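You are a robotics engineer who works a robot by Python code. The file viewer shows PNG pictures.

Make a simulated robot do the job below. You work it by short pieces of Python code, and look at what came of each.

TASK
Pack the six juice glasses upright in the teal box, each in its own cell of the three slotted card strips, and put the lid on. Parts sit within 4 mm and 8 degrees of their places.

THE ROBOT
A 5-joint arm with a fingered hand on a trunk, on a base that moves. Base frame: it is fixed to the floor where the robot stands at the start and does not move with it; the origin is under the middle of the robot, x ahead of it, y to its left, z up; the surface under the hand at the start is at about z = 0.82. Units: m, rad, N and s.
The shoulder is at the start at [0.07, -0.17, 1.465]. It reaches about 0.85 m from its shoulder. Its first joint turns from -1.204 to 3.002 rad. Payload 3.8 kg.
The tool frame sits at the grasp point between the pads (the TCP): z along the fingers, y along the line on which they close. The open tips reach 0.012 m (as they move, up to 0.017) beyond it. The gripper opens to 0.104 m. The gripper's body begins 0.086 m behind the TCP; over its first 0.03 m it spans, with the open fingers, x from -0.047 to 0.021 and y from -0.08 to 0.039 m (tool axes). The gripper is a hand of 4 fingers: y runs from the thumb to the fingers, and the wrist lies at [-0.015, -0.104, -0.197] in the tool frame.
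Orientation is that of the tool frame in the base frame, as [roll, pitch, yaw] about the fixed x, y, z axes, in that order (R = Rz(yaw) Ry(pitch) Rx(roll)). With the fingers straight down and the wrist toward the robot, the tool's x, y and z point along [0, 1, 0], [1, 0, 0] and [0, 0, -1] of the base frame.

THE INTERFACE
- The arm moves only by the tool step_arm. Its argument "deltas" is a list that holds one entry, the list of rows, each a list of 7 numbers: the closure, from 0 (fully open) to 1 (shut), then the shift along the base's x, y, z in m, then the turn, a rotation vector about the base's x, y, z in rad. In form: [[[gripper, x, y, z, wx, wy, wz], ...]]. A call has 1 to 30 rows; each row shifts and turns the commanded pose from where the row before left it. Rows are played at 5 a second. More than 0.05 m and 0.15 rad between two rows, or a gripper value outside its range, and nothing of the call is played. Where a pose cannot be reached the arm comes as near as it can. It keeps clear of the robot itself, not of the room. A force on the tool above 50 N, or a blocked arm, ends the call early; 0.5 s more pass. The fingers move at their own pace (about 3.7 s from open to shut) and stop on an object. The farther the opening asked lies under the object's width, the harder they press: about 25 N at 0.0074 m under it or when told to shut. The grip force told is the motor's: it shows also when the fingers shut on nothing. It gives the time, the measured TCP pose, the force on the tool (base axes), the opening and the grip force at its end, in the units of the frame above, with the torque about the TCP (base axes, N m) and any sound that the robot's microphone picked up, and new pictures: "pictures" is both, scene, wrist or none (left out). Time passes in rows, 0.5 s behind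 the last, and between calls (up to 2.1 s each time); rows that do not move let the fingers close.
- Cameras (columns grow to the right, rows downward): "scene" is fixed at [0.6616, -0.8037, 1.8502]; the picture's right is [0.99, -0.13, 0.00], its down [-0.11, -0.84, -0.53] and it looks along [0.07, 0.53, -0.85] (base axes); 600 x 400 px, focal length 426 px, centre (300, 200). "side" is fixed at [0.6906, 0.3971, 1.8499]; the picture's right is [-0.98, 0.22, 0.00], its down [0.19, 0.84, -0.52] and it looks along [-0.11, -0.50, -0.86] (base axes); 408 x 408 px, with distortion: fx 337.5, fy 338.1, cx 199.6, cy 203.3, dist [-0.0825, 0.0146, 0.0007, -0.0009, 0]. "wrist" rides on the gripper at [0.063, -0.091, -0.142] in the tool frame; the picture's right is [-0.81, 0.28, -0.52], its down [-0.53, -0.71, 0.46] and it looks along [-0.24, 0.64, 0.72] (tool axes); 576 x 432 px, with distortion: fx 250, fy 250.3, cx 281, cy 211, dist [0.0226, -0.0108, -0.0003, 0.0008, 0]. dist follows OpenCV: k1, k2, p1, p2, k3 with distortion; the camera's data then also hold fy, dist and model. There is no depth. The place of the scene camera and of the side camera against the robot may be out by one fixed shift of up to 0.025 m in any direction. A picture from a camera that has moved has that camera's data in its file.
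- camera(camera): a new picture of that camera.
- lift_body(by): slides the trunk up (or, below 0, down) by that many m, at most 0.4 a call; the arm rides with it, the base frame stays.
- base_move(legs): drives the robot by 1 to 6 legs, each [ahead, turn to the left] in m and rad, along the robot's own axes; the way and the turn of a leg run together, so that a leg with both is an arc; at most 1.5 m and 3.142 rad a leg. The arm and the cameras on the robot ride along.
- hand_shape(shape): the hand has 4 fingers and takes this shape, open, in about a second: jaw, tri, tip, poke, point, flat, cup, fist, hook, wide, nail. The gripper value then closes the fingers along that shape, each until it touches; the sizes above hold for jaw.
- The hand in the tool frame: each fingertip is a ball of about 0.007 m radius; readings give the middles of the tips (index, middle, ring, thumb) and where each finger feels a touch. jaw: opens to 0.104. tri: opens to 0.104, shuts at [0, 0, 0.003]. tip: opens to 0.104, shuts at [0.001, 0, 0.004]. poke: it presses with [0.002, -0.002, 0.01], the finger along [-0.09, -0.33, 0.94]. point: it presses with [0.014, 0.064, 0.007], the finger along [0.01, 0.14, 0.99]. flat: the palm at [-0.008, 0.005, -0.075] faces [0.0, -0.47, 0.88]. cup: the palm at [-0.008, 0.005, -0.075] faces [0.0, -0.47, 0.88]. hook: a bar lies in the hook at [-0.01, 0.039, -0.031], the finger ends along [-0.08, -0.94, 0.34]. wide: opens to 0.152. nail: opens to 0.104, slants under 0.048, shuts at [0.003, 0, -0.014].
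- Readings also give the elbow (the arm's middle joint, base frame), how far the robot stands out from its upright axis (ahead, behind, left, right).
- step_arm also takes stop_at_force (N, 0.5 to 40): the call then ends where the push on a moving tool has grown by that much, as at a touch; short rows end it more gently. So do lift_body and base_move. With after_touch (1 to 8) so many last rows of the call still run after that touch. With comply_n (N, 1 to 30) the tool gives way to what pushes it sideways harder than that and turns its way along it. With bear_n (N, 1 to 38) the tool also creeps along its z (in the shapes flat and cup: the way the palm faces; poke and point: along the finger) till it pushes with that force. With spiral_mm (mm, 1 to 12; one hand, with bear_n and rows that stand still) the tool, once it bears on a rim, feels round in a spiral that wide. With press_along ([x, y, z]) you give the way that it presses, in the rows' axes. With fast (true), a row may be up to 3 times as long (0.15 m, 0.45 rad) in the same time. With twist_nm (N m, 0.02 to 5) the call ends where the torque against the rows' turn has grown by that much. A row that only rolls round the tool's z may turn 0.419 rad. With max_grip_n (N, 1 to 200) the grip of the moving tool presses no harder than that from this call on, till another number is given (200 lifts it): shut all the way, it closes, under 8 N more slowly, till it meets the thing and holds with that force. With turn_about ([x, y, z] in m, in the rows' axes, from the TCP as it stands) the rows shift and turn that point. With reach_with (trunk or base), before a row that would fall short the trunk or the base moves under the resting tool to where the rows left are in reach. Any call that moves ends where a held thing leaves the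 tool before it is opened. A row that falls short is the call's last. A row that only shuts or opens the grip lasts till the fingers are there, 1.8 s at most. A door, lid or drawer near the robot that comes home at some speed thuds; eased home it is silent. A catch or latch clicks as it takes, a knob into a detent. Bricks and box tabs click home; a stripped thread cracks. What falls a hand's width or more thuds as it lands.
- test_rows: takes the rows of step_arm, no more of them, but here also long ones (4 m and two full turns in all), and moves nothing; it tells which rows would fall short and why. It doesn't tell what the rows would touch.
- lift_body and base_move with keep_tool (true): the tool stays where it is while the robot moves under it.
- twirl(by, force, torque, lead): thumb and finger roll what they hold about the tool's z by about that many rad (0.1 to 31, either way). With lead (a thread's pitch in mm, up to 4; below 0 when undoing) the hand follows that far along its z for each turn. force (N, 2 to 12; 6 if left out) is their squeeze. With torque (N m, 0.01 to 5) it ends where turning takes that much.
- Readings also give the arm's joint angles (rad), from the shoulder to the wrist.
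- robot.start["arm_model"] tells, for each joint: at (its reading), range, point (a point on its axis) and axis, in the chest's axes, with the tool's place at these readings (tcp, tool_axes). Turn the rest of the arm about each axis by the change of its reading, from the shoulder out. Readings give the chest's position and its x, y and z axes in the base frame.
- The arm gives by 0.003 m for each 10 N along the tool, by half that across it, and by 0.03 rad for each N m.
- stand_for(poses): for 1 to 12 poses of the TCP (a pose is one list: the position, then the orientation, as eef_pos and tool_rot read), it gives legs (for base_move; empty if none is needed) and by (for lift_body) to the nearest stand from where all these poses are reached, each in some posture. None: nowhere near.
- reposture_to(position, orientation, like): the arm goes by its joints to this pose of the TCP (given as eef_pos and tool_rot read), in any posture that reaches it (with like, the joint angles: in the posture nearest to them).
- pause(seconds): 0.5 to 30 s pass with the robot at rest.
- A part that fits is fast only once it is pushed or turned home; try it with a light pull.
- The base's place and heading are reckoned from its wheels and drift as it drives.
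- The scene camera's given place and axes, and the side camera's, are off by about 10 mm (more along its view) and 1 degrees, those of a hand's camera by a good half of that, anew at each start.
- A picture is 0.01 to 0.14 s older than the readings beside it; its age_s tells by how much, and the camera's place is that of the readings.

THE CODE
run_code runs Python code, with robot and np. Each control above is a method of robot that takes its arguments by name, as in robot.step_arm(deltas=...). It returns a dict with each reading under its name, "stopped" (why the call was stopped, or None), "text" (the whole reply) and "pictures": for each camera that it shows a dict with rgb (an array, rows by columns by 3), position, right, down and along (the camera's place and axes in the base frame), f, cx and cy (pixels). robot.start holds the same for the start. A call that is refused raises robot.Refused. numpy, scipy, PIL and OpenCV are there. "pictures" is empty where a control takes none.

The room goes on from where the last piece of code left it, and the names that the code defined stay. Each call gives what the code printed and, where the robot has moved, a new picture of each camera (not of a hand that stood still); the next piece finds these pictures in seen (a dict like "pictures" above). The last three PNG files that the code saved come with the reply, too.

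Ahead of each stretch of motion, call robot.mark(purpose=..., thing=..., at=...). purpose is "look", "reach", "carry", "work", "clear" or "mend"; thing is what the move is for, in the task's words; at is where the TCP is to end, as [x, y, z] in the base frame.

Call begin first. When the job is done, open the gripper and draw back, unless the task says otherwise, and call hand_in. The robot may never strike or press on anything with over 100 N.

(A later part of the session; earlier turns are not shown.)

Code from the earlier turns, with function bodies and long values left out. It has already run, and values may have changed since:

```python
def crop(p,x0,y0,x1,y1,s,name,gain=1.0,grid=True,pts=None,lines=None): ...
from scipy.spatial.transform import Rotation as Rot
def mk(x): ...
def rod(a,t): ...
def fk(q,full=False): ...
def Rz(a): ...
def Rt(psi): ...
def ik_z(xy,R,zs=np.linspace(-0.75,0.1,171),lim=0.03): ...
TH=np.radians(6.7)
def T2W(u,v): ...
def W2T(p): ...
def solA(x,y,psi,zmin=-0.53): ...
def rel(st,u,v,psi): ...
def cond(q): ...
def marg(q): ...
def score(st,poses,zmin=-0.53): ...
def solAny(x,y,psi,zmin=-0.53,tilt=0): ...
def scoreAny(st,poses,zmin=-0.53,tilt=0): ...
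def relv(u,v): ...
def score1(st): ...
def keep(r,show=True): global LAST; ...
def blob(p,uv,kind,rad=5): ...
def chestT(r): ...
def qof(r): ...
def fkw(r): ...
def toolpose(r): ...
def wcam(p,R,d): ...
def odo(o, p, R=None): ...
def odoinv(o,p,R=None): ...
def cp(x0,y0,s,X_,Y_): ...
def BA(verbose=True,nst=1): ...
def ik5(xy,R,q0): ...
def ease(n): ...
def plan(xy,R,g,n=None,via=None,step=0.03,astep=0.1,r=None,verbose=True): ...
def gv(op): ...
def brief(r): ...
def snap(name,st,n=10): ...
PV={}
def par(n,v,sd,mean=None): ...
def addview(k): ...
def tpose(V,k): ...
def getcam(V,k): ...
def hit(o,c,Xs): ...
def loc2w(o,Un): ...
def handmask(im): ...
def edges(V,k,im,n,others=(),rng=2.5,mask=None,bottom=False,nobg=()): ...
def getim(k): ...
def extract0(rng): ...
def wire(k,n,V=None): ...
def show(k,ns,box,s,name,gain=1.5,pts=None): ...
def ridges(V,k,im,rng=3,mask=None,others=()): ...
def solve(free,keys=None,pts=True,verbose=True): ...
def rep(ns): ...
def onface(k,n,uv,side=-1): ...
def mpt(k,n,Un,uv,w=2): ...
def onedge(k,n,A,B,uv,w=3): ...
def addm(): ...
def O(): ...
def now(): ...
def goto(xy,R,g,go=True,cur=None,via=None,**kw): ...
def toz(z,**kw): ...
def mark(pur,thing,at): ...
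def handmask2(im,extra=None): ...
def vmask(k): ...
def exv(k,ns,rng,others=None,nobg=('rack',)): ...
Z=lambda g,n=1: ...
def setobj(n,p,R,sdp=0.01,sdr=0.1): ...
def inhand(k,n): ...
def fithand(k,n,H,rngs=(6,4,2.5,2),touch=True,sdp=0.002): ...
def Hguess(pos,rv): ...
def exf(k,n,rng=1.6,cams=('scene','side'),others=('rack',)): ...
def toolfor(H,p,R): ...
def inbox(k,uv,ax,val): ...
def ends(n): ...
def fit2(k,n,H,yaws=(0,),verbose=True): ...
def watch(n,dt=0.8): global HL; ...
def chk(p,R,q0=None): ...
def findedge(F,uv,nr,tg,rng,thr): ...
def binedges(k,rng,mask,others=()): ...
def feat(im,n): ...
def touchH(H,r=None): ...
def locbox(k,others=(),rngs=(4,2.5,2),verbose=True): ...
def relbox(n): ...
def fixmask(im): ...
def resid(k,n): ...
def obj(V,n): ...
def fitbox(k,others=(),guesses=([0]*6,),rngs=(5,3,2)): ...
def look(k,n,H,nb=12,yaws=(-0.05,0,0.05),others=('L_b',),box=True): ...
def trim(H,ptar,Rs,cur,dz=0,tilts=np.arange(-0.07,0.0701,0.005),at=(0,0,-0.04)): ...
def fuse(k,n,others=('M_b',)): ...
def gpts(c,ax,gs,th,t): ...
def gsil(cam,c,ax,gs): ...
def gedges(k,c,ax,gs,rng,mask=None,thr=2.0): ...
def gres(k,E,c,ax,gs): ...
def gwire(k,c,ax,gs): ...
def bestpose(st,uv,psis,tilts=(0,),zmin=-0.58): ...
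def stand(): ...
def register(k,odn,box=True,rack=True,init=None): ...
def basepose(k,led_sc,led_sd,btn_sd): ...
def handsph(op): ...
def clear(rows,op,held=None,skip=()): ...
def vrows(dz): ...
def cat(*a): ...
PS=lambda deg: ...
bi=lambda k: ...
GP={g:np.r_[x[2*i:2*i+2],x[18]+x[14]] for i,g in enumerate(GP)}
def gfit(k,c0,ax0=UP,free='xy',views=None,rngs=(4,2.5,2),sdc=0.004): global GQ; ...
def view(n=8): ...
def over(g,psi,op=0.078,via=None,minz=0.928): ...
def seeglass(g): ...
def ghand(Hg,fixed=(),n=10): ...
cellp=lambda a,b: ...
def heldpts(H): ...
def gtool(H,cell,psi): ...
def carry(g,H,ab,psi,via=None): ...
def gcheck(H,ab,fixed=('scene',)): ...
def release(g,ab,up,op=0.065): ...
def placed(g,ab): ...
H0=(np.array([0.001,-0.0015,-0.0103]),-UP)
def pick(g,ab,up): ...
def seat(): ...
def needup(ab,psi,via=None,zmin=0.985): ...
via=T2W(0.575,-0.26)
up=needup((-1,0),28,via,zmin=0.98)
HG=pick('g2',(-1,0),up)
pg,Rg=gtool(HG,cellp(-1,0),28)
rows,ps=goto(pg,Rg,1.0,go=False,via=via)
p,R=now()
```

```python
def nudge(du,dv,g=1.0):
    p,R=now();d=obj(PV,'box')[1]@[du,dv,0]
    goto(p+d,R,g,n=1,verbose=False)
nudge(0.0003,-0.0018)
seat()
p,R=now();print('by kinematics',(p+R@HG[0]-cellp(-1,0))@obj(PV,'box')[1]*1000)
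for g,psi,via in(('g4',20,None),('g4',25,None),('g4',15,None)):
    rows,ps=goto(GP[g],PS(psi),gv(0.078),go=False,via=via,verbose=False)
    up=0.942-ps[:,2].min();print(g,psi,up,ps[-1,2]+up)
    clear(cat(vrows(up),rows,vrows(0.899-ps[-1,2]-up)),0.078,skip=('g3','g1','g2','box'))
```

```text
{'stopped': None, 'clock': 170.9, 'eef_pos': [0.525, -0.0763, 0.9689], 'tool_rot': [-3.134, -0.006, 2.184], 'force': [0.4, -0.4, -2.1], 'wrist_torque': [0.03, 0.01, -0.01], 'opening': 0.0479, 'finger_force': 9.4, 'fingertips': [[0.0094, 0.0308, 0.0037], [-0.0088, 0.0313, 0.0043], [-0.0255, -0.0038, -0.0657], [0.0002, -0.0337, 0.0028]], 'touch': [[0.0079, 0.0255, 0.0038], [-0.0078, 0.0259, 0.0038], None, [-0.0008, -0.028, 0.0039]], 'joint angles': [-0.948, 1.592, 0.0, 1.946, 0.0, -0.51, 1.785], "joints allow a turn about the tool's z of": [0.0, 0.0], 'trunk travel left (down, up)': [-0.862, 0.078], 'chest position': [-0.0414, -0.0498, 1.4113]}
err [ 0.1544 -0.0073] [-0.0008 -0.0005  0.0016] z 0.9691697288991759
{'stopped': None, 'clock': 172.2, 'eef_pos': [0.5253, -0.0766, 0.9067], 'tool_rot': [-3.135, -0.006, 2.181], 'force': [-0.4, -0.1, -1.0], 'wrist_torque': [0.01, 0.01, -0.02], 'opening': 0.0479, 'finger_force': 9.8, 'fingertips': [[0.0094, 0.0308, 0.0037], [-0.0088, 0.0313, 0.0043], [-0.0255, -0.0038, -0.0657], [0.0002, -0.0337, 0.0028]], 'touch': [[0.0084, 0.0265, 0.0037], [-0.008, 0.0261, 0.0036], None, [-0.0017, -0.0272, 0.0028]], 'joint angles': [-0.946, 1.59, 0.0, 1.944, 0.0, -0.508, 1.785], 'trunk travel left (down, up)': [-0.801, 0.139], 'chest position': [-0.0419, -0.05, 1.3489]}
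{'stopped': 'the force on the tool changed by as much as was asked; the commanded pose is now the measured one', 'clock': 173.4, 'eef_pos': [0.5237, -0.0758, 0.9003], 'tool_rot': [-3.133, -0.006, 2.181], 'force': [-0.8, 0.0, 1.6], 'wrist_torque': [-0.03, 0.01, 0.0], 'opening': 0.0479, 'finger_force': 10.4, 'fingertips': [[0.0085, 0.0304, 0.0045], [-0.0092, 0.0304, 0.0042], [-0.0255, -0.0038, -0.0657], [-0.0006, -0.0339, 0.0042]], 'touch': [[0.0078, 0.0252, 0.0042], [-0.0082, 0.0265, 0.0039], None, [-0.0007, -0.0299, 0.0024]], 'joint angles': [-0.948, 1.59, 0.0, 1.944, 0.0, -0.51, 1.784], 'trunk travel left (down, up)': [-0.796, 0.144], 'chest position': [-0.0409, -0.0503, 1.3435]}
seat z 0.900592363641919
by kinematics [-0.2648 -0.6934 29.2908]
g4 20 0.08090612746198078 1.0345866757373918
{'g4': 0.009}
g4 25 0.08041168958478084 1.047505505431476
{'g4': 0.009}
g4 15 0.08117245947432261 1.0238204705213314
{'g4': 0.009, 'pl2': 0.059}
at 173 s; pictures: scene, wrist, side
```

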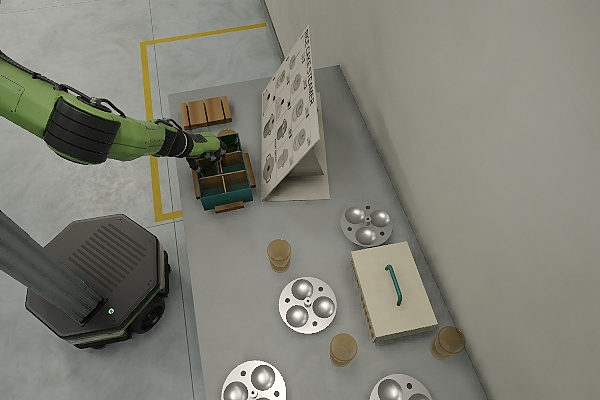

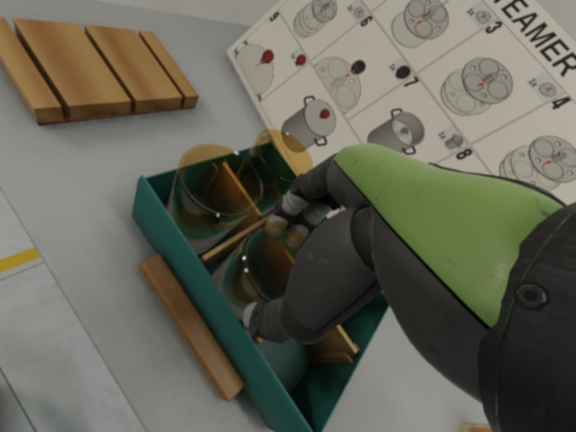

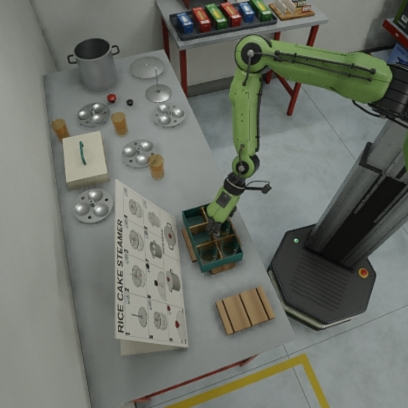

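```python
release('g2',(-1,0),0.081)
k=placed('g2',(-1,0))
e=over('g4',10,minz=0.935)
pg,Rg=gtool(H0,cellp(1,0),39)
for via in(None,T2W(0.60,-0.29)):
    up=needup((1,0),39,via,zmin=0.98)
    rows,ps=goto(pg,Rg,1.0,go=False,via=via,verbose=False);z0=now()[0][2];zE=0.899+up+ps[-1,2]-z0
    clear(cat(vrows(0.899+up-z0),rows,vrows(0.97-zE)),0.05,heldpts(H0),skip=('g4',));clear(cat(vrows(0.899+up-z0),rows,vrows(0.901-zE)),0.064,skip=('g4',))
```

```text
{'stopped': None, 'clock': 174.8, 'eef_pos': [0.5256, -0.0765, 0.902], 'tool_rot': [-3.135, -0.006, 2.181], 'force': [-0.8, 0.3, 0.3], 'mean force': [-0.16, 0.02, -0.43], 'wrist_torque': [0.02, 0.01, 0.01], 'opening': 0.0645, 'finger_force': 0.0, 'fingertips': [[0.0092, 0.0391, 0.0036], [-0.0084, 0.04, 0.0037], [-0.0246, -0.0075, -0.0558], [0.0003, -0.0408, 0.0033]], 'joint angles': [-0.948, 1.592, 0.0, 1.944, 0.0, -0.508, 1.785], "joints allow a turn about the tool's z of": [0.0, 0.0], 'trunk travel left (down, up)': [-0.796, 0.144], 'chest position': [-0.0415, -0.0507, 1.3422]}
{'stopped': None, 'clock': 176.3, 'eef_pos': [0.5237, -0.0764, 0.9815], 'tool_rot': [-3.135, -0.006, 2.181], 'force': [0.5, -0.5, -0.1], 'wrist_torque': [0.01, -0.01, 0.02], 'opening': 0.0643, 'finger_force': 0.1, 'fingertips': [[0.0092, 0.0391, 0.0036], [-0.0083, 0.0399, 0.0035], [-0.0238, -0.0069, -0.055], [0.0003, -0.0408, 0.0033]], 'joint angles': [-0.946, 1.588, 0.0, 1.944, 0.0, -0.508, 1.784], 'trunk travel left (down, up)': [-0.877, 0.063], 'chest position': [-0.042, -0.0508, 1.4233]}
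glass fit n [24, 8, 7] good 23.0 med 0.37 shift [-1.424   0.6085  0.    ] tilt [ 0. -0.]
placed off [-1.3461  0.7656 29.8104]
{'box': 0.048, 'g2': 0.046, 'g3': 0.055, 'g4': 0.009, 'pl2': 0.056}
n 16 z [0.977 0.97  0.963 0.955 0.949 0.944 0.941 0.942 0.945 0.951 0.96  0.971 0.983 0.996 1.007 1.015] q [-0.9678  1.4748  0.8378  0.411   1.9264] marg 0.184 cond 0.224
{'stopped': None, 'clock': 179.9, 'eef_pos': [0.6937, -0.3676, 1.0149], 'tool_rot': [-3.137, -0.006, 1.869], 'force': [-0.3, -0.1, -0.7], 'wrist_torque': [0.0, 0.02, 0.03], 'opening': 0.0762, 'finger_force': 0.0, 'fingertips': [[0.0089, 0.0454, 0.0038], [-0.0081, 0.046, 0.0038], [-0.0238, -0.0069, -0.055], [0.0004, -0.0463, 0.0031]], 'joint angles': [-0.97, 1.478, 0.0, 0.833, 0.0, 0.422, 1.932], "joints allow a turn about the tool's z of": [0.0, 0.0], 'trunk travel left (down, up)': [-0.877, 0.063], 'chest position': [-0.0412, -0.0514, 1.4239]}
err [1.6329 0.0706] [0.0047 0.0054 0.0021] z 1.0156840587204983
glass fit n [69] good 69.0 med 0.26 shift [ 1.1666 -0.0557  0.0004] tilt [ 0. -0.]
glass in tool [ -0.6302  -0.0819 106.4063]
up 0.125 [1.02  1.011 1.002 0.994 0.987 0.982 0.98  0.98  0.983 0.988 0.994 1.    1.007 1.012 1.016]
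{'poster': 0.046, 'box': 0.011, 'g1': 0.04, 'g2': 0.013, 'g3': 0.013}
{'poster': 0.055, 'box': 0.007, 'g1': 0.059, 'g2': 0.004, 'g3': 0.004}
up 0.139 [1.031 1.019 1.007 0.995 0.987 0.982 0.98  0.982 0.987 0.994 1.002 1.011 1.019 1.026 1.03 ]
{'box': 0.011, 'g1': 0.04, 'g2': 0.013, 'g3': 0.013}
{'box': 0.007, 'g1': 0.059, 'g2': 0.004, 'g3': 0.004}
at 180 s; pictures: scene, wrist, side, b.png, c.png, a.png
```

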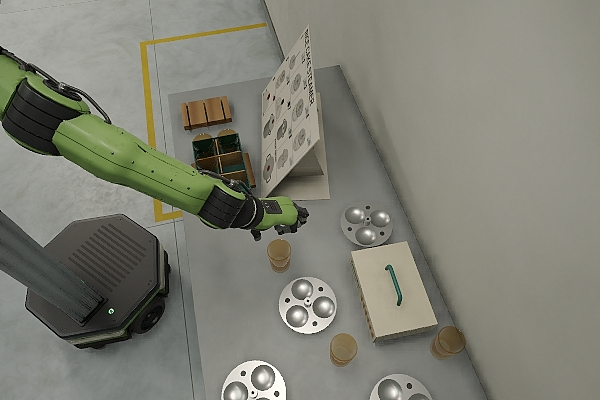

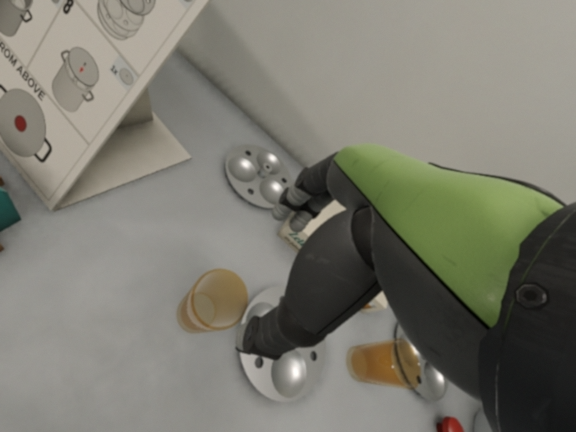

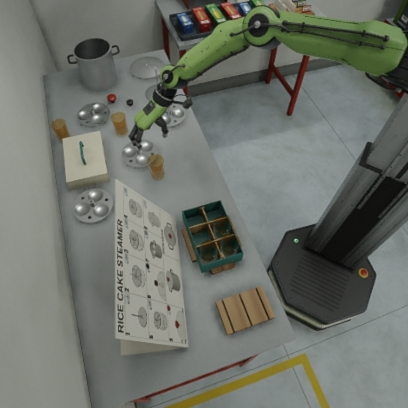

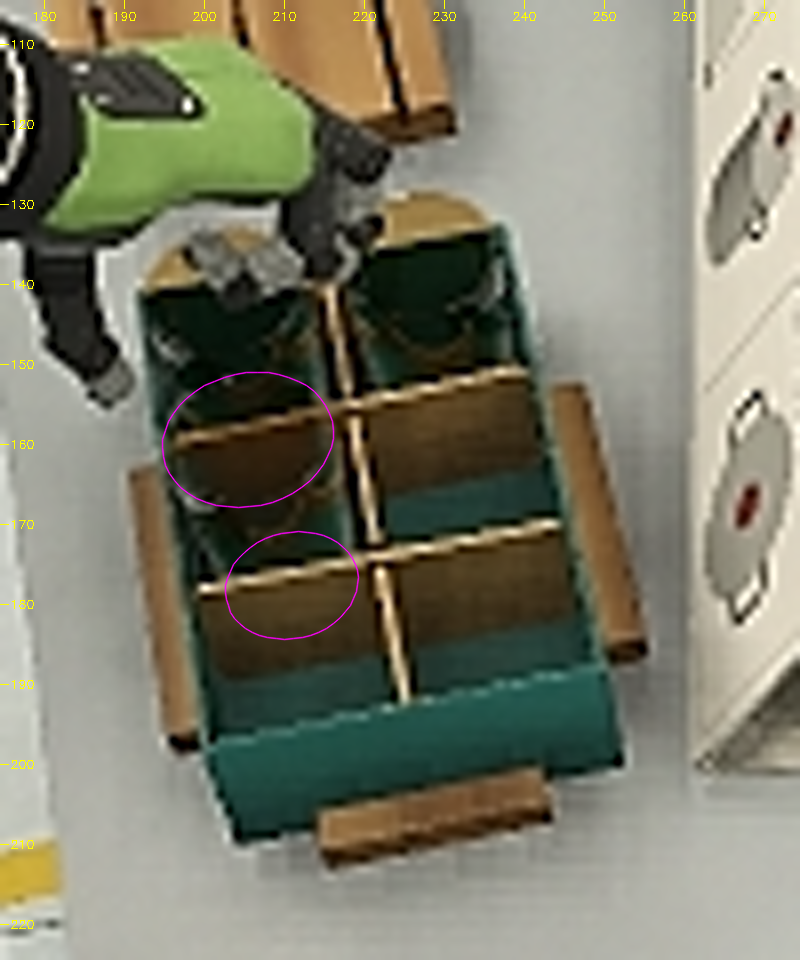

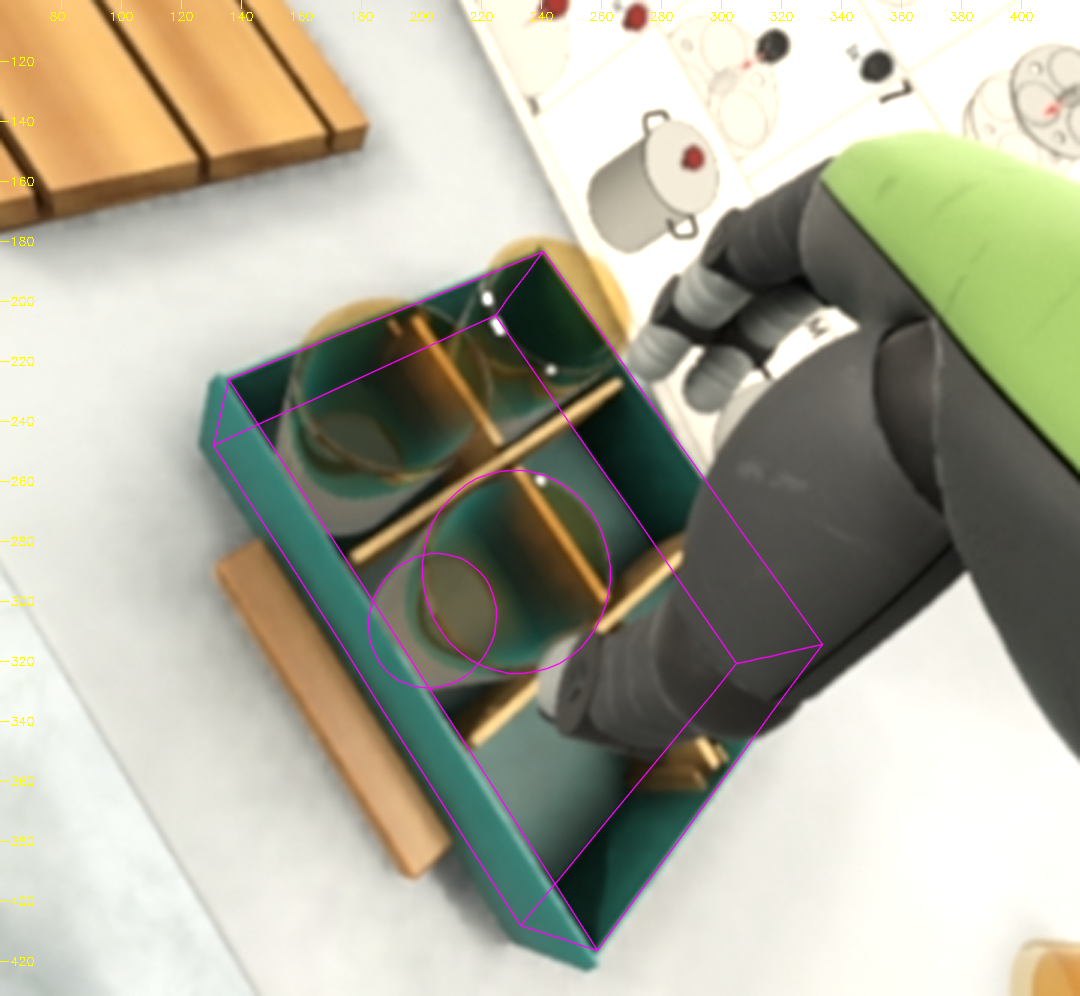

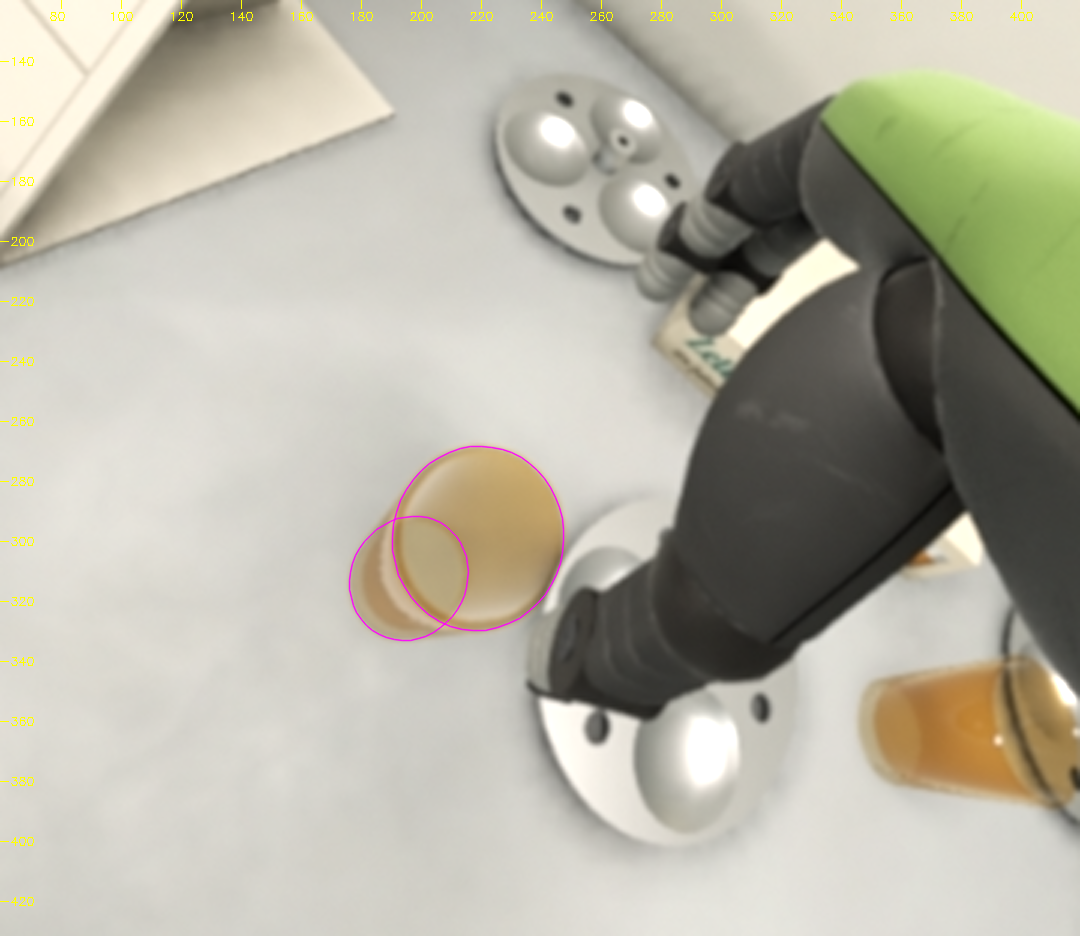

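```python
HG=pick('g4',(1,0),0.125)
assert np.linalg.norm(HG[1][:2])<0.04
carry('g4',HG,(1,0),39)
toz(0.97)
k,HG2,top,bot=gcheck(HG,(1,0))
p,R=now();print('by kinematics',(p+R@HG[0]-cellp(1,0))@obj(PV,'box')[1]*1000)
```

```text
{'stopped': None, 'clock': 181.8, 'eef_pos': [0.6926, -0.3675, 0.9], 'tool_rot': [-3.14, -0.002, 1.866], 'force': [0.2, 0.4, 0.3], 'wrist_torque': [-0.02, 0.0, 0.01], 'opening': 0.0762, 'finger_force': 0.1, 'fingertips': [[0.0089, 0.0454, 0.0038], [-0.0081, 0.046, 0.0038], [-0.0238, -0.0069, -0.055], [0.0004, -0.0463, 0.0031]], 'joint angles': [-0.97, 1.478, 0.0, 0.834, 0.0, 0.415, 1.93], 'trunk travel left (down, up)': [-0.76, 0.18], 'chest position': [-0.0417, -0.0512, 1.3082]}
{'stopped': None, 'clock': 183.7, 'eef_pos': [0.6925, -0.3675, 0.9], 'tool_rot': [-3.14, -0.002, 1.866], 'force': [-0.4, -0.4, 0.1], 'mean force': [0.19, 0.16, 0.12], 'wrist_torque': [-0.02, -0.04, 0.01], 'opening': 0.0487, 'finger_force': 10.0, 'fingertips': [[0.0094, 0.0304, 0.0035], [-0.0079, 0.0313, 0.0041], [-0.025, -0.0071, -0.0623], [-0.0008, -0.034, 0.004]], 'touch': [[0.0081, 0.0262, 0.0039], [-0.0059, 0.0265, 0.0038], None, [0.0002, -0.0292, 0.0031]], 'joint angles': [-0.969, 1.477, 0.0, 0.836, 0.0, 0.415, 1.929], "joints allow a turn about the tool's z of": [0.0, 0.0], 'trunk travel left (down, up)': [-0.76, 0.18], 'chest position': [-0.0412, -0.0513, 1.3082]}
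{'stopped': None, 'clock': 185.7, 'eef_pos': [0.6919, -0.3664, 1.023], 'tool_rot': [-3.14, -0.004, 1.866], 'force': [0.4, 0.1, -1.9], 'wrist_torque': [-0.02, -0.02, 0.01], 'opening': 0.0481, 'finger_force': 10.2, 'fingertips': [[0.0094, 0.0304, 0.0035], [-0.0079, 0.0313, 0.0041], [-0.0252, -0.0042, -0.0658], [-0.0008, -0.034, 0.004]], 'touch': [[0.0082, 0.0254, 0.0033], [-0.0063, 0.0256, 0.0045], None, [0.0001, -0.0285, 0.0028]], 'joint angles': [-0.969, 1.477, 0.0, 0.838, 0.0, 0.414, 1.929], 'trunk travel left (down, up)': [-0.885, 0.055], 'chest position': [-0.0411, -0.0515, 1.4321]}
glass fit n [46] good 45.0 med 0.04 shift [ 0.0016 -0.5712 -0.084 ] tilt [ 0.006  -0.0027]
in hand [  0.4522  -1.6627 -10.2178] [-0.0007  0.0034 -1.    ]
{'poster': 0.046, 'box': 0.022, 'g1': 0.048, 'g2': 0.027, 'g3': 0.03}
n 15 z [1.018 1.009 1.001 0.992 0.985 0.981 0.979 0.979 0.982 0.987 0.993 1.    1.006 1.012 1.015] q [-0.9266  1.7318  1.7071 -0.1647  1.7661] marg 0.187 cond 0.312
{'stopped': None, 'clock': 189.2, 'eef_pos': [0.5915, -0.0679, 1.0164], 'tool_rot': [-3.141, 0.003, 2.368], 'force': [0.0, -0.2, -0.6], 'wrist_torque': [-0.01, -0.02, 0.01], 'opening': 0.0481, 'finger_force': 10.1, 'fingertips': [[0.0094, 0.0304, 0.0035], [-0.0079, 0.0313, 0.0041], [-0.0252, -0.0042, -0.0658], [-0.0008, -0.034, 0.004]], 'touch': [[0.0084, 0.026, 0.0043], [-0.0062, 0.0263, 0.004], None, [0.0003, -0.0297, 0.0035]], 'joint angles': [-0.93, 1.735, 0.0, 1.709, 0.0, -0.171, 1.772], "joints allow a turn about the tool's z of": [0.175, 0.0], 'trunk travel left (down, up)': [-0.885, 0.055], 'chest position': [-0.0409, -0.0507, 1.4336]}
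err [ 0.3389 -0.3633] [-0.0041  0.0005 -0.0042] z 1.0164747866940442
{'stopped': None, 'clock': 190.3, 'eef_pos': [0.5916, -0.0679, 0.9697], 'tool_rot': [3.141, 0.001, 2.368], 'force': [-0.8, -0.1, -1.4], 'wrist_torque': [0.02, -0.05, 0.0], 'opening': 0.0481, 'finger_force': 10.5, 'fingertips': [[0.0094, 0.0304, 0.0035], [-0.0079, 0.0313, 0.0041], [-0.0252, -0.0042, -0.0658], [-0.0008, -0.034, 0.004]], 'touch': [[0.0087, 0.0265, 0.0045], [-0.006, 0.0254, 0.0035], None, [0.0006, -0.0288, 0.0033]], 'joint angles': [-0.929, 1.733, 0.0, 1.709, 0.0, -0.171, 1.772], 'trunk travel left (down, up)': [-0.839, 0.101], 'chest position': [-0.0419, -0.0514, 1.3859]}
glass fit n [26, 14] good 33.0 med 0.18 shift [ 0.3591  0.1401 -1.4171] tilt [ 0.0059 -0.0007]
in hand [ 0.2972 -1.3129 -8.7999] [-0.0064  0.005  -1.    ]
box moved [-0.0983 -0.7492 -0.0769] [-0.0005 -0.0012 -0.005 ] score 36.984811495130984
top [ 0.4476  0.2926 96.0014] bottom [-0.1509  0.4513  9.6273]
by kinematics [-0.1332 -0.6744 97.3808]
at 190 s; pictures: scene, wrist, side, a.png, b.png
```

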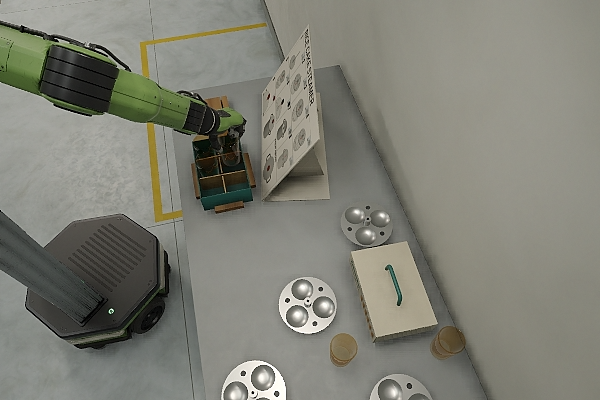

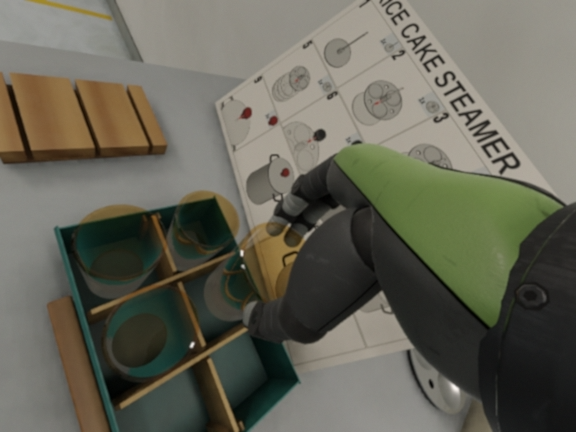

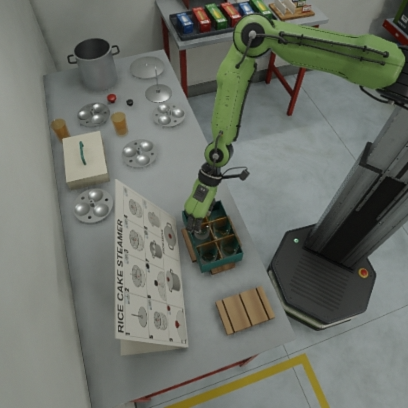

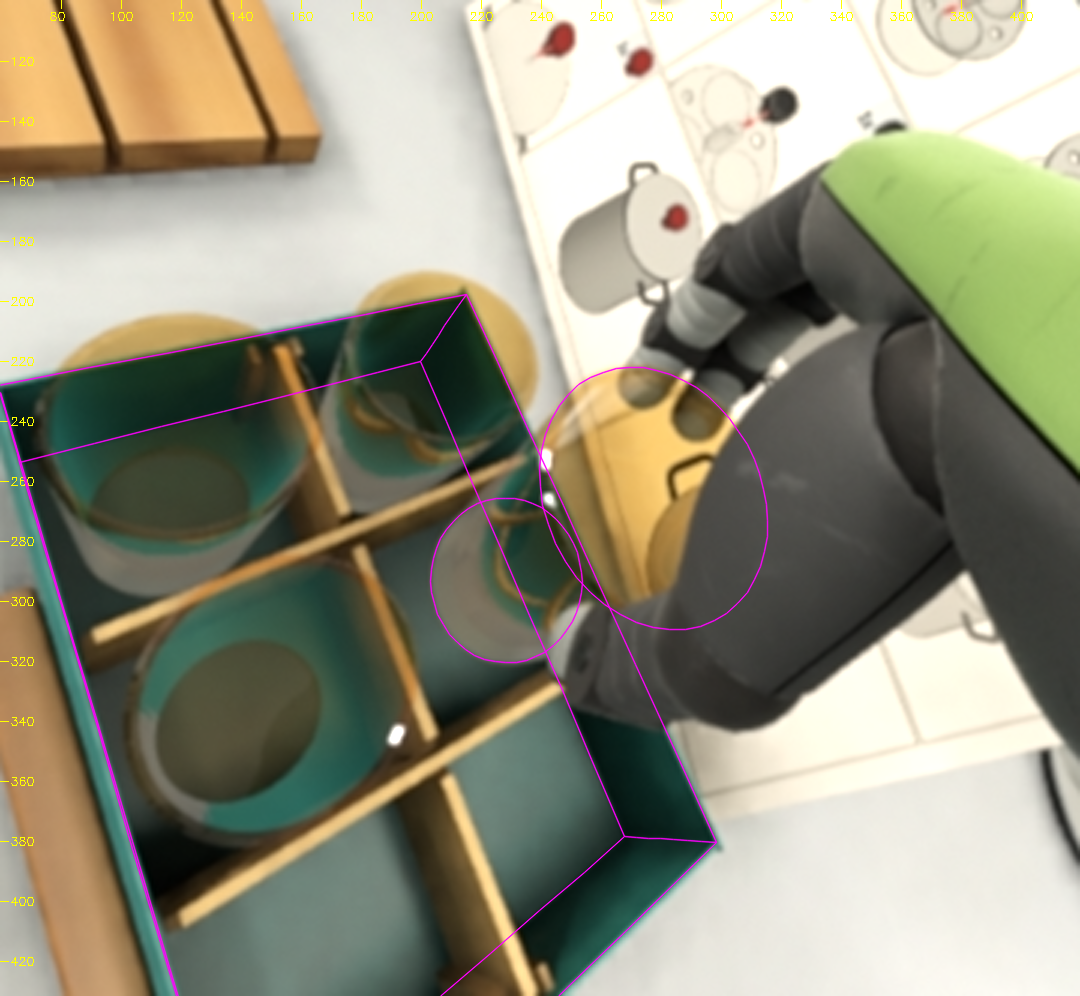

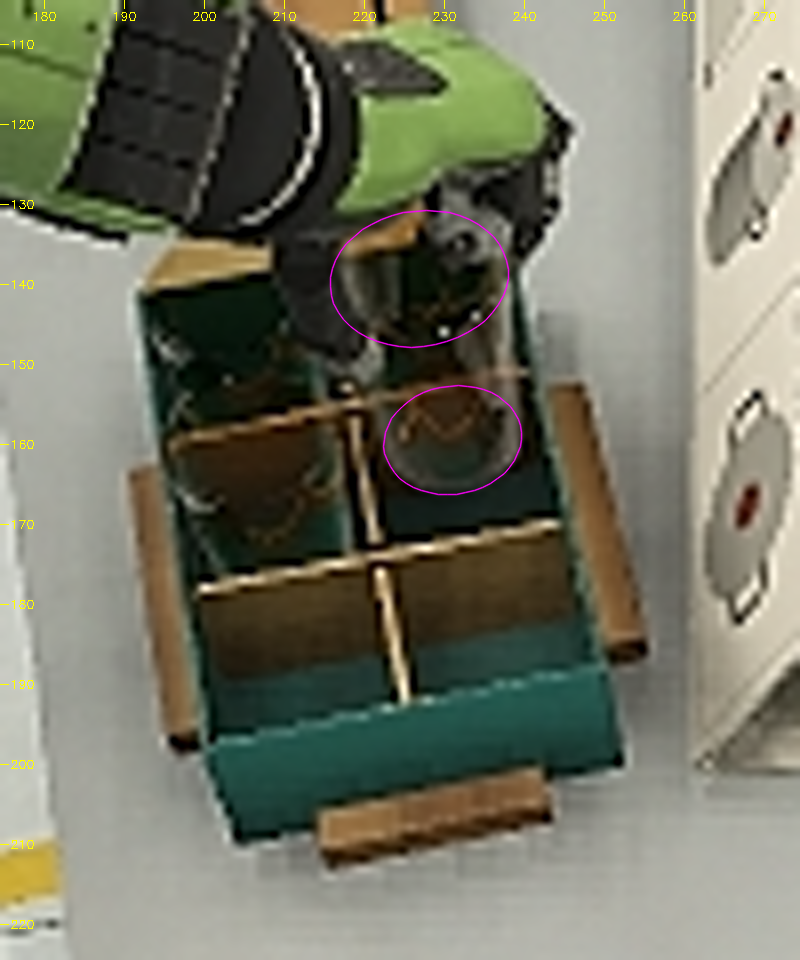

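```python
def seat():
    toz(0.925)
    r=brief(robot.lift_body(by=float(0.8975-now()[0][2]),stop_at_force=2.5));z=now()[0][2];print('seat z',z)
    assert r['stopped'] and 0.8985<z<0.9045
seat()
p,R=now();print('by kinematics',(p+R@HG[0]-cellp(1,0))@obj(PV,'box')[1]*1000)
k=view();crop(getim(k),60,100,420,432,3,'a.png',1.7)
print(robot.start['arm_model'])
```

```text
{'stopped': None, 'clock': 191.5, 'eef_pos': [0.5917, -0.0675, 0.9244], 'tool_rot': [3.138, 0.002, 2.369], 'force': [0.6, 0.2, -1.4], 'wrist_torque': [0.03, 0.02, -0.01], 'opening': 0.0481, 'finger_force': 10.2, 'fingertips': [[0.0094, 0.0304, 0.0035], [-0.0079, 0.0313, 0.0041], [-0.0252, -0.0042, -0.0658], [-0.0008, -0.034, 0.004]], 'touch': [[0.0082, 0.0254, 0.0045], [-0.0062, 0.0264, 0.004], None, [0.0, -0.029, 0.0028]], 'joint angles': [-0.929, 1.733, 0.0, 1.709, 0.0, -0.169, 1.772], 'trunk travel left (down, up)': [-0.794, 0.146], 'chest position': [-0.0426, -0.0516, 1.3424]}
{'stopped': 'the force on the tool changed by as much as was asked; the commanded pose is now the measured one', 'clock': 193.8, 'eef_pos': [0.5929, -0.0663, 0.9008], 'tool_rot': [3.14, 0.002, 2.369], 'force': [-0.1, 0.2, 0.3], 'wrist_torque': [0.01, 0.02, -0.01], 'opening': 0.0482, 'finger_force': 9.7, 'fingertips': [[0.0094, 0.0304, 0.0035], [-0.0079, 0.03, 0.0037], [-0.0252, -0.0042, -0.0658], [-0.0008, -0.034, 0.004]], 'touch': [[0.008, 0.025, 0.0039], [-0.0054, 0.0259, 0.0042], None, [-0.0003, -0.0293, 0.0032]], 'joint angles': [-0.93, 1.737, 0.0, 1.709, 0.0, -0.169, 1.775], 'trunk travel left (down, up)': [-0.771, 0.169], 'chest position': [-0.0407, -0.0501, 1.3192]}
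seat z 0.9015444990711411
by kinematics [ 1.1387  1.0497 29.5704]
{'at': [-0.92502, 2.49931, 0.0, 1.99421, 0.0, -0.42324, 2.49949], 'range': [[-1.15192, 2.96706], [-0.40143, 2.56563], [0.0, 0.0], [0.03491, 2.51327], [0.0, 0.0], [-2.00713, 2.00713], [-3.00197, 3.00197]], 'point': [[0.0699, -0.1001, 0.0001], [0.0699, -0.1693, 0.0001], [0.135, -0.2303, 0.0492], [0.3049, -0.3726, 0.1401], [0.3554, -0.3665, 0.0594], [0.4106, -0.3191, -0.1191], [0.4437, -0.3191, -0.163]], 'axis': [[0.0, -1.0, 0.0002], [-0.6019, 0.0002, 0.7986], [0.0, 0.0, 0.0], [0.4783, 0.8009, 0.3603], [0.0, 0.0, 0.0], [0.4783, 0.8009, 0.3603], [0.6018, -0.0001, -0.7986]], 'slides': [False, False, False, False, False, False, False], 'tcp': [0.515, -0.3041, -0.3163], 'tool_axes': [[0.0, 1.0, -0.0001], [1.0, 0.0, 0.0], [0.0, -0.0001, -1.0]]}
at 194 s; pictures: scene, wrist, side, a.png
```

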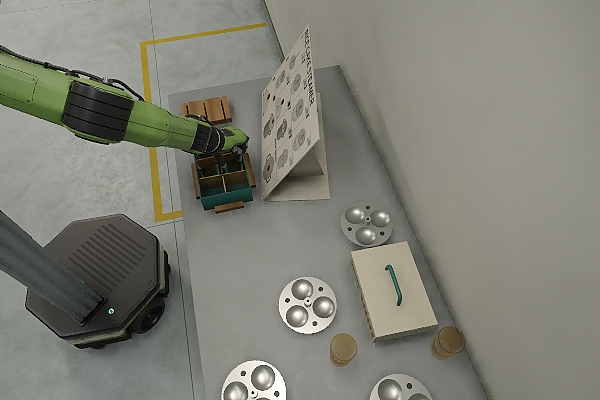

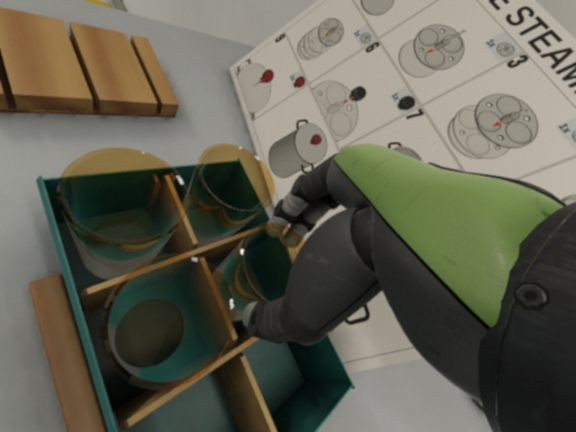

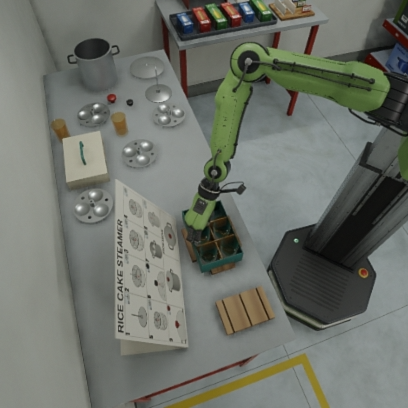

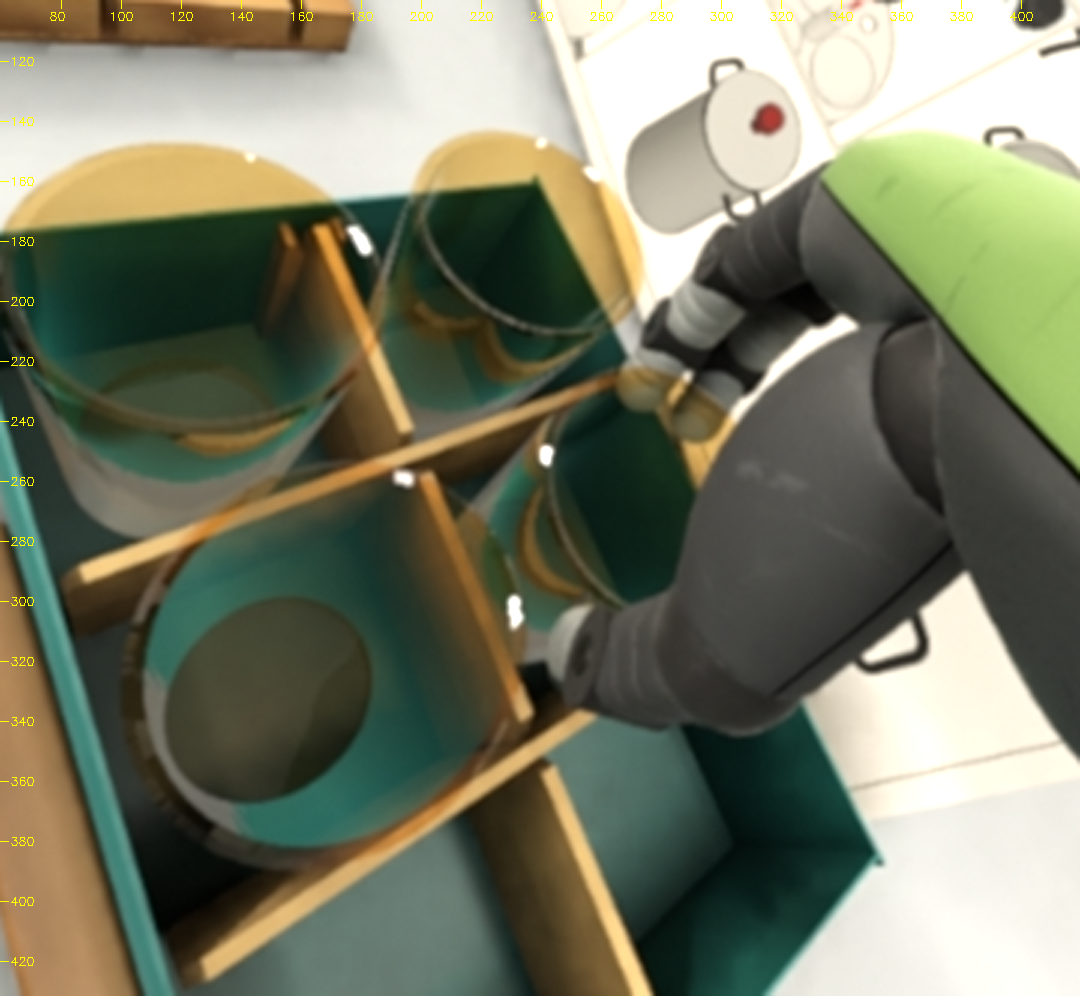

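```python
import time,itertools
def solA(st,u,v,psi,tilt=0,zmin=-0.6):
    x_,y_,a=rel(st,u,v,psi)
    s=[t for t in ik_z((x_,y_),Rt(a)@rod([1,0,0],tilt),zs=np.linspace(-0.7,-0.1,41),lim=0) if t[0]>zmin and t[1][0]<0.2 and t[1][1]>0.6]
    return max(s,key=lambda t:min(marg(t[1]),cond(t[1]))) if s else None
sc_=lambda s:-1 if s is None else min(marg(s[1])+0.05,cond(s[1]))
U5,U6=W2T(GP['g5']),W2T(GP['g6']);UB1,UA1=W2T(cellp(1,-1)),W2T(cellp(-1,-1))
t0=time.time();res=[]
for su in(0.1,0.13,0.16,0.19,0.22):
  for sv in np.arange(-0.78,-0.5,0.03):
    for h in range(66,106,3):
        st=(su,sv,h);a=solA(st,*UB1,141);b=solA(st,*UA1,141)
        m=min(sc_(a),sc_(b))
        if m<0.12: continue
        s6=max([(sc_(s),ps_,None if s is None else round(s[0],2)) for ps_ in range(0,80,10) for s in [solA(st,*U6,ps_,zmin=-0.5)]],key=lambda t:t[0])
        if s6[0]<0.12: continue
        s5=[(round(sc_(s),2),ps_,round(s[0],3)) for ps_ in range(50,140,10) for s in [solA(st,*U5,ps_,zmin=-0.585)] if sc_(s)>0.12]
        if not s5: continue
        res.append((round(min(m,s6[0]),2),su,round(sv,2),h,round(m,2),round(a[0],2),(round(s6[0],2),)+s6[1:],max(s5,key=lambda t:t[2]),max(s5)))
print(time.time()-t0,len(res))
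for r_ in sorted(res,reverse=True)[:25]: print([float(x) if not isinstance(x,tuple) else [float(y) for y in x] for x in r_])
```

```text
2.2182421684265137 138
[0.27, 0.19, -0.54, 75.0, 0.3, -0.31, [0.27, 20.0, -0.45], [0.14, 90.0, -0.553], [0.23, 80.0, -0.579]]
[0.26, 0.19, -0.51, 72.0, 0.29, -0.32, [0.26, 10.0, -0.45], [0.2, 80.0, -0.564], [0.2, 80.0, -0.564]]
[0.26, 0.19, -0.57, 78.0, 0.31, -0.31, [0.26, 20.0, -0.47], [0.16, 90.0, -0.566], [0.16, 90.0, -0.566]]
[0.26, 0.16, -0.6, 78.0, 0.26, -0.26, [0.26, 20.0, -0.43], [0.18, 90.0, -0.553], [0.26, 80.0, -0.579]]
[0.26, 0.16, -0.63, 81.0, 0.27, -0.25, [0.26, 20.0, -0.45], [0.12, 100.0, -0.539], [0.2, 90.0, -0.564]]
[0.26, 0.16, -0.66, 84.0, 0.27, -0.25, [0.26, 20.0, -0.46], [0.14, 100.0, -0.549], [0.22, 90.0, -0.574]]
[0.26, 0.16, -0.69, 87.0, 0.27, -0.24, [0.26, 30.0, -0.44], [0.17, 100.0, -0.557], [0.25, 90.0, -0.583]]
[0.26, 0.16, -0.72, 90.0, 0.26, -0.22, [0.26, 30.0, -0.45], [0.19, 100.0, -0.564], [0.19, 100.0, -0.564]]
[0.25, 0.22, -0.51, 75.0, 0.29, -0.34, [0.25, 20.0, -0.48], [0.12, 90.0, -0.56], [0.12, 90.0, -0.56]]
[0.25, 0.19, -0.51, 75.0, 0.31, -0.35, [0.25, 10.0, -0.45], [0.13, 90.0, -0.541], [0.23, 80.0, -0.568]]
[0.25, 0.19, -0.6, 81.0, 0.32, -0.3, [0.25, 30.0, -0.46], [0.19, 90.0, -0.578], [0.19, 90.0, -0.578]]
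[0.25, 0.19, -0.63, 84.0, 0.33, -0.3, [0.25, 30.0, -0.47], [0.12, 100.0, -0.563], [0.12, 100.0, -0.563]]
[0.25, 0.16, -0.57, 75.0, 0.25, -0.27, [0.25, 20.0, -0.42], [0.16, 90.0, -0.541], [0.23, 80.0, -0.566]]
[0.25, 0.16, -0.6, 81.0, 0.36, -0.31, [0.25, 20.0, -0.43], [0.2, 90.0, -0.558], [0.29, 80.0, -0.585]]
[0.25, 0.16, -0.63, 84.0, 0.35, -0.3, [0.25, 20.0, -0.44], [0.14, 100.0, -0.544], [0.22, 90.0, -0.569]]
[0.24, 0.19, -0.54, 78.0, 0.32, -0.35, [0.24, 20.0, -0.44], [0.16, 90.0, -0.556], [0.26, 80.0, -0.583]]
[0.24, 0.19, -0.57, 81.0, 0.33, -0.34, [0.24, 20.0, -0.46], [0.18, 90.0, -0.57], [0.18, 90.0, -0.57]]
[0.24, 0.19, -0.66, 87.0, 0.33, -0.29, [0.24, 30.0, -0.48], [0.15, 100.0, -0.572], [0.15, 100.0, -0.572]]
[0.24, 0.19, -0.72, 90.0, 0.24, -0.23, [0.26, 40.0, -0.48], [0.18, 100.0, -0.582], [0.18, 100.0, -0.582]]
[0.24, 0.19, -0.75, 93.0, 0.24, -0.21, [0.25, 40.0, -0.48], [0.12, 110.0, -0.564], [0.12, 110.0, -0.564]]
[0.24, 0.16, -0.66, 87.0, 0.34, -0.29, [0.24, 20.0, -0.45], [0.16, 100.0, -0.553], [0.25, 90.0, -0.58]]
[0.23, 0.22, -0.54, 78.0, 0.31, -0.34, [0.23, 20.0, -0.49], [0.15, 90.0, -0.574], [0.15, 90.0, -0.574]]
[0.23, 0.19, -0.51, 78.0, 0.25, -0.38, [0.23, 10.0, -0.44], [0.15, 90.0, -0.543], [0.26, 80.0, -0.57]]
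[0.23, 0.19, -0.6, 84.0, 0.34, -0.34, [0.23, 20.0, -0.48], [0.21, 90.0, -0.583], [0.21, 90.0, -0.583]]
[0.23, 0.19, -0.69, 90.0, 0.33, -0.29, [0.23, 30.0, -0.49], [0.18, 100.0, -0.581], [0.18, 100.0, -0.581]]
at 194 s; pictures: none, as the robot has not moved
```

```python
def stT(st):
    return np.r_[T2W(st[0],st[1])[:2],0],Rz(TH+np.radians(st[2]))
def vplan(st,q,uv1,R1w,via=None,n=20):
    c,Rc=stT(st);p,R1=fk(q);tl=lambda uv:(Rc.T@(np.r_[T2W(*uv)[:2],0]-c))[:2]
    a=p[:2].copy();b=tl(uv1);m=(a+b)/2 if via is None else 2*tl(via)-(a+b)/2;w=Rot.from_matrix(Rc.T@R1w@R1.T).as_rotvec()
    P=[c+Rc@p];Rs_=[Rc@R1];Q=[q]
    for s in np.linspace(0,1,n+1)[1:]:
        Rs=Rot.from_rotvec(w*s).as_matrix()@R1;q,pn=ik5((1-s)**2*a+2*s*(1-s)*m+s*s*b,Rs,q);P.append(c+Rc@pn);Rs_.append(Rc@Rs);Q.append(q.copy())
    return np.array(P),Rs_,np.array(Q)
def pinfo(P,Rs,Q): return 'marg %.2f cond %.2f'%(min(map(marg,Q)),min(map(cond,Q))),np.round(P[::2,2],3)
for r_ in sorted([r for r in res if r[0]>0.19],key=lambda r:-r[7][2])[:8]: print([float(x) if not isinstance(x,tuple) else [float(y) for y in x] for x in r_])
for st,p5,p6 in(((0.16,-0.57,77),88,15),((0.16,-0.6,80),92,20),((0.14,-0.61,80),92,20),((0.14,-0.58,77),90,15)):
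    print(st)
    try:
        s5=solA(st,*U5,p5);A=vplan(st,s5[1],UB1,PS(141));print(' g5>B1',*pinfo(*A),s5[1])
        B=vplan(st,A[2][-1],U6,PS(p6));print(' B1>g6',*pinfo(*B),B[2][-1])
        C=vplan(st,B[2][-1],UA1,PS(141));print(' g6>A1',*pinfo(*C),C[2][-1])
    except Exception as e: print(e)
```

```text
[0.2, 0.13, -0.63, 81.0, 0.3, -0.25, [0.2, 20.0, -0.38], [0.13, 100.0, -0.517], [0.29, 80.0, -0.567]]
[0.2, 0.16, -0.51, 75.0, 0.29, -0.36, [0.2, 10.0, -0.39], [0.15, 90.0, -0.519], [0.29, 70.0, -0.572]]
[0.22, 0.16, -0.57, 84.0, 0.26, -0.38, [0.22, 10.0, -0.42], [0.12, 100.0, -0.524], [0.27, 80.0, -0.577]]
[0.23, 0.16, -0.54, 72.0, 0.24, -0.27, [0.23, 20.0, -0.4], [0.14, 90.0, -0.528], [0.29, 70.0, -0.579]]
[0.2, 0.16, -0.54, 75.0, 0.35, -0.32, [0.2, 20.0, -0.39], [0.15, 90.0, -0.532], [0.3, 70.0, -0.585]]
[0.21, 0.16, -0.54, 78.0, 0.3, -0.35, [0.21, 10.0, -0.41], [0.17, 90.0, -0.534], [0.26, 80.0, -0.561]]
[0.21, 0.16, -0.6, 84.0, 0.32, -0.34, [0.21, 10.0, -0.44], [0.13, 100.0, -0.535], [0.22, 90.0, -0.562]]
[0.22, 0.16, -0.6, 87.0, 0.27, -0.37, [0.22, 10.0, -0.43], [0.15, 100.0, -0.537], [0.25, 90.0, -0.563]]
(0.16, -0.57, 77)
 g5>B1 marg 0.04 cond 0.35 [-0.549 -0.555 -0.552 -0.542 -0.527 -0.508 -0.484 -0.455 -0.418 -0.37  -0.3  ] [-1.0191  0.936   0.7825  0.9312  0.7771]
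 B1>g6 marg 0.16 cond 0.26 [-0.3   -0.38  -0.43  -0.468 -0.499 -0.523 -0.54  -0.543 -0.528 -0.491 -0.425] [-0.9675  1.177   0.4103  0.5476  2.0844]
 g6>A1 marg 0.15 cond 0.26 [-0.425 -0.5   -0.544 -0.562 -0.559 -0.54  -0.511 -0.476 -0.433 -0.375 -0.276] [-0.7145  2.2426  1.9865  0.3477  1.3817]
(0.16, -0.6, 80)
 g5>B1 marg 0.05 cond 0.35 [-0.551 -0.555 -0.552 -0.541 -0.526 -0.506 -0.482 -0.451 -0.414 -0.365 -0.294] [-1.0293  0.9321  0.8047  0.9225  0.758 ]
 B1>g6 marg 0.17 cond 0.26 [-0.294 -0.375 -0.427 -0.466 -0.497 -0.522 -0.539 -0.543 -0.53  -0.494 -0.429] [-0.9302  1.1449  0.3552  0.6066  2.0107]
 g6>A1 marg 0.16 cond 0.26 [-0.429 -0.504 -0.546 -0.562 -0.558 -0.538 -0.509 -0.473 -0.43  -0.372 -0.272] [-0.7151  2.2342  1.9221  0.3807  1.417 ]
(0.14, -0.61, 80)
 g5>B1 marg 0.06 cond 0.33 [-0.539 -0.544 -0.541 -0.532 -0.517 -0.497 -0.473 -0.442 -0.404 -0.353 -0.276] [-1.0213  0.9743  0.7755  0.947   0.8007]
 B1>g6 marg 0.17 cond 0.22 [-0.276 -0.362 -0.415 -0.453 -0.483 -0.506 -0.52  -0.521 -0.504 -0.465 -0.393] [-0.9792  1.2112  0.3165  0.6641  2.0909]
 g6>A1 marg 0.17 cond 0.22 [-0.393 -0.476 -0.521 -0.541 -0.54  -0.524 -0.498 -0.465 -0.423 -0.365 -0.264] [-0.7134  2.2357  1.8391  0.4647  1.419 ]
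(0.14, -0.58, 77)
 g5>B1 marg 0.05 cond 0.34 [-0.532 -0.539 -0.538 -0.53  -0.517 -0.498 -0.475 -0.445 -0.408 -0.359 -0.284] [-1.0268  0.9918  0.7634  0.9697  0.8034]
 B1>g6 marg 0.14 cond 0.22 [-0.284 -0.368 -0.419 -0.456 -0.486 -0.508 -0.521 -0.521 -0.503 -0.463 -0.39 ] [-1.0159  1.2426  0.3697  0.6054  2.1641]
 g6>A1 marg 0.14 cond 0.22 [-0.39  -0.473 -0.52  -0.541 -0.541 -0.526 -0.501 -0.468 -0.426 -0.369 -0.268] [-0.7123  2.2444  1.9049  0.4307  1.3841]
at 194 s; pictures: none, as the robot has not moved
```

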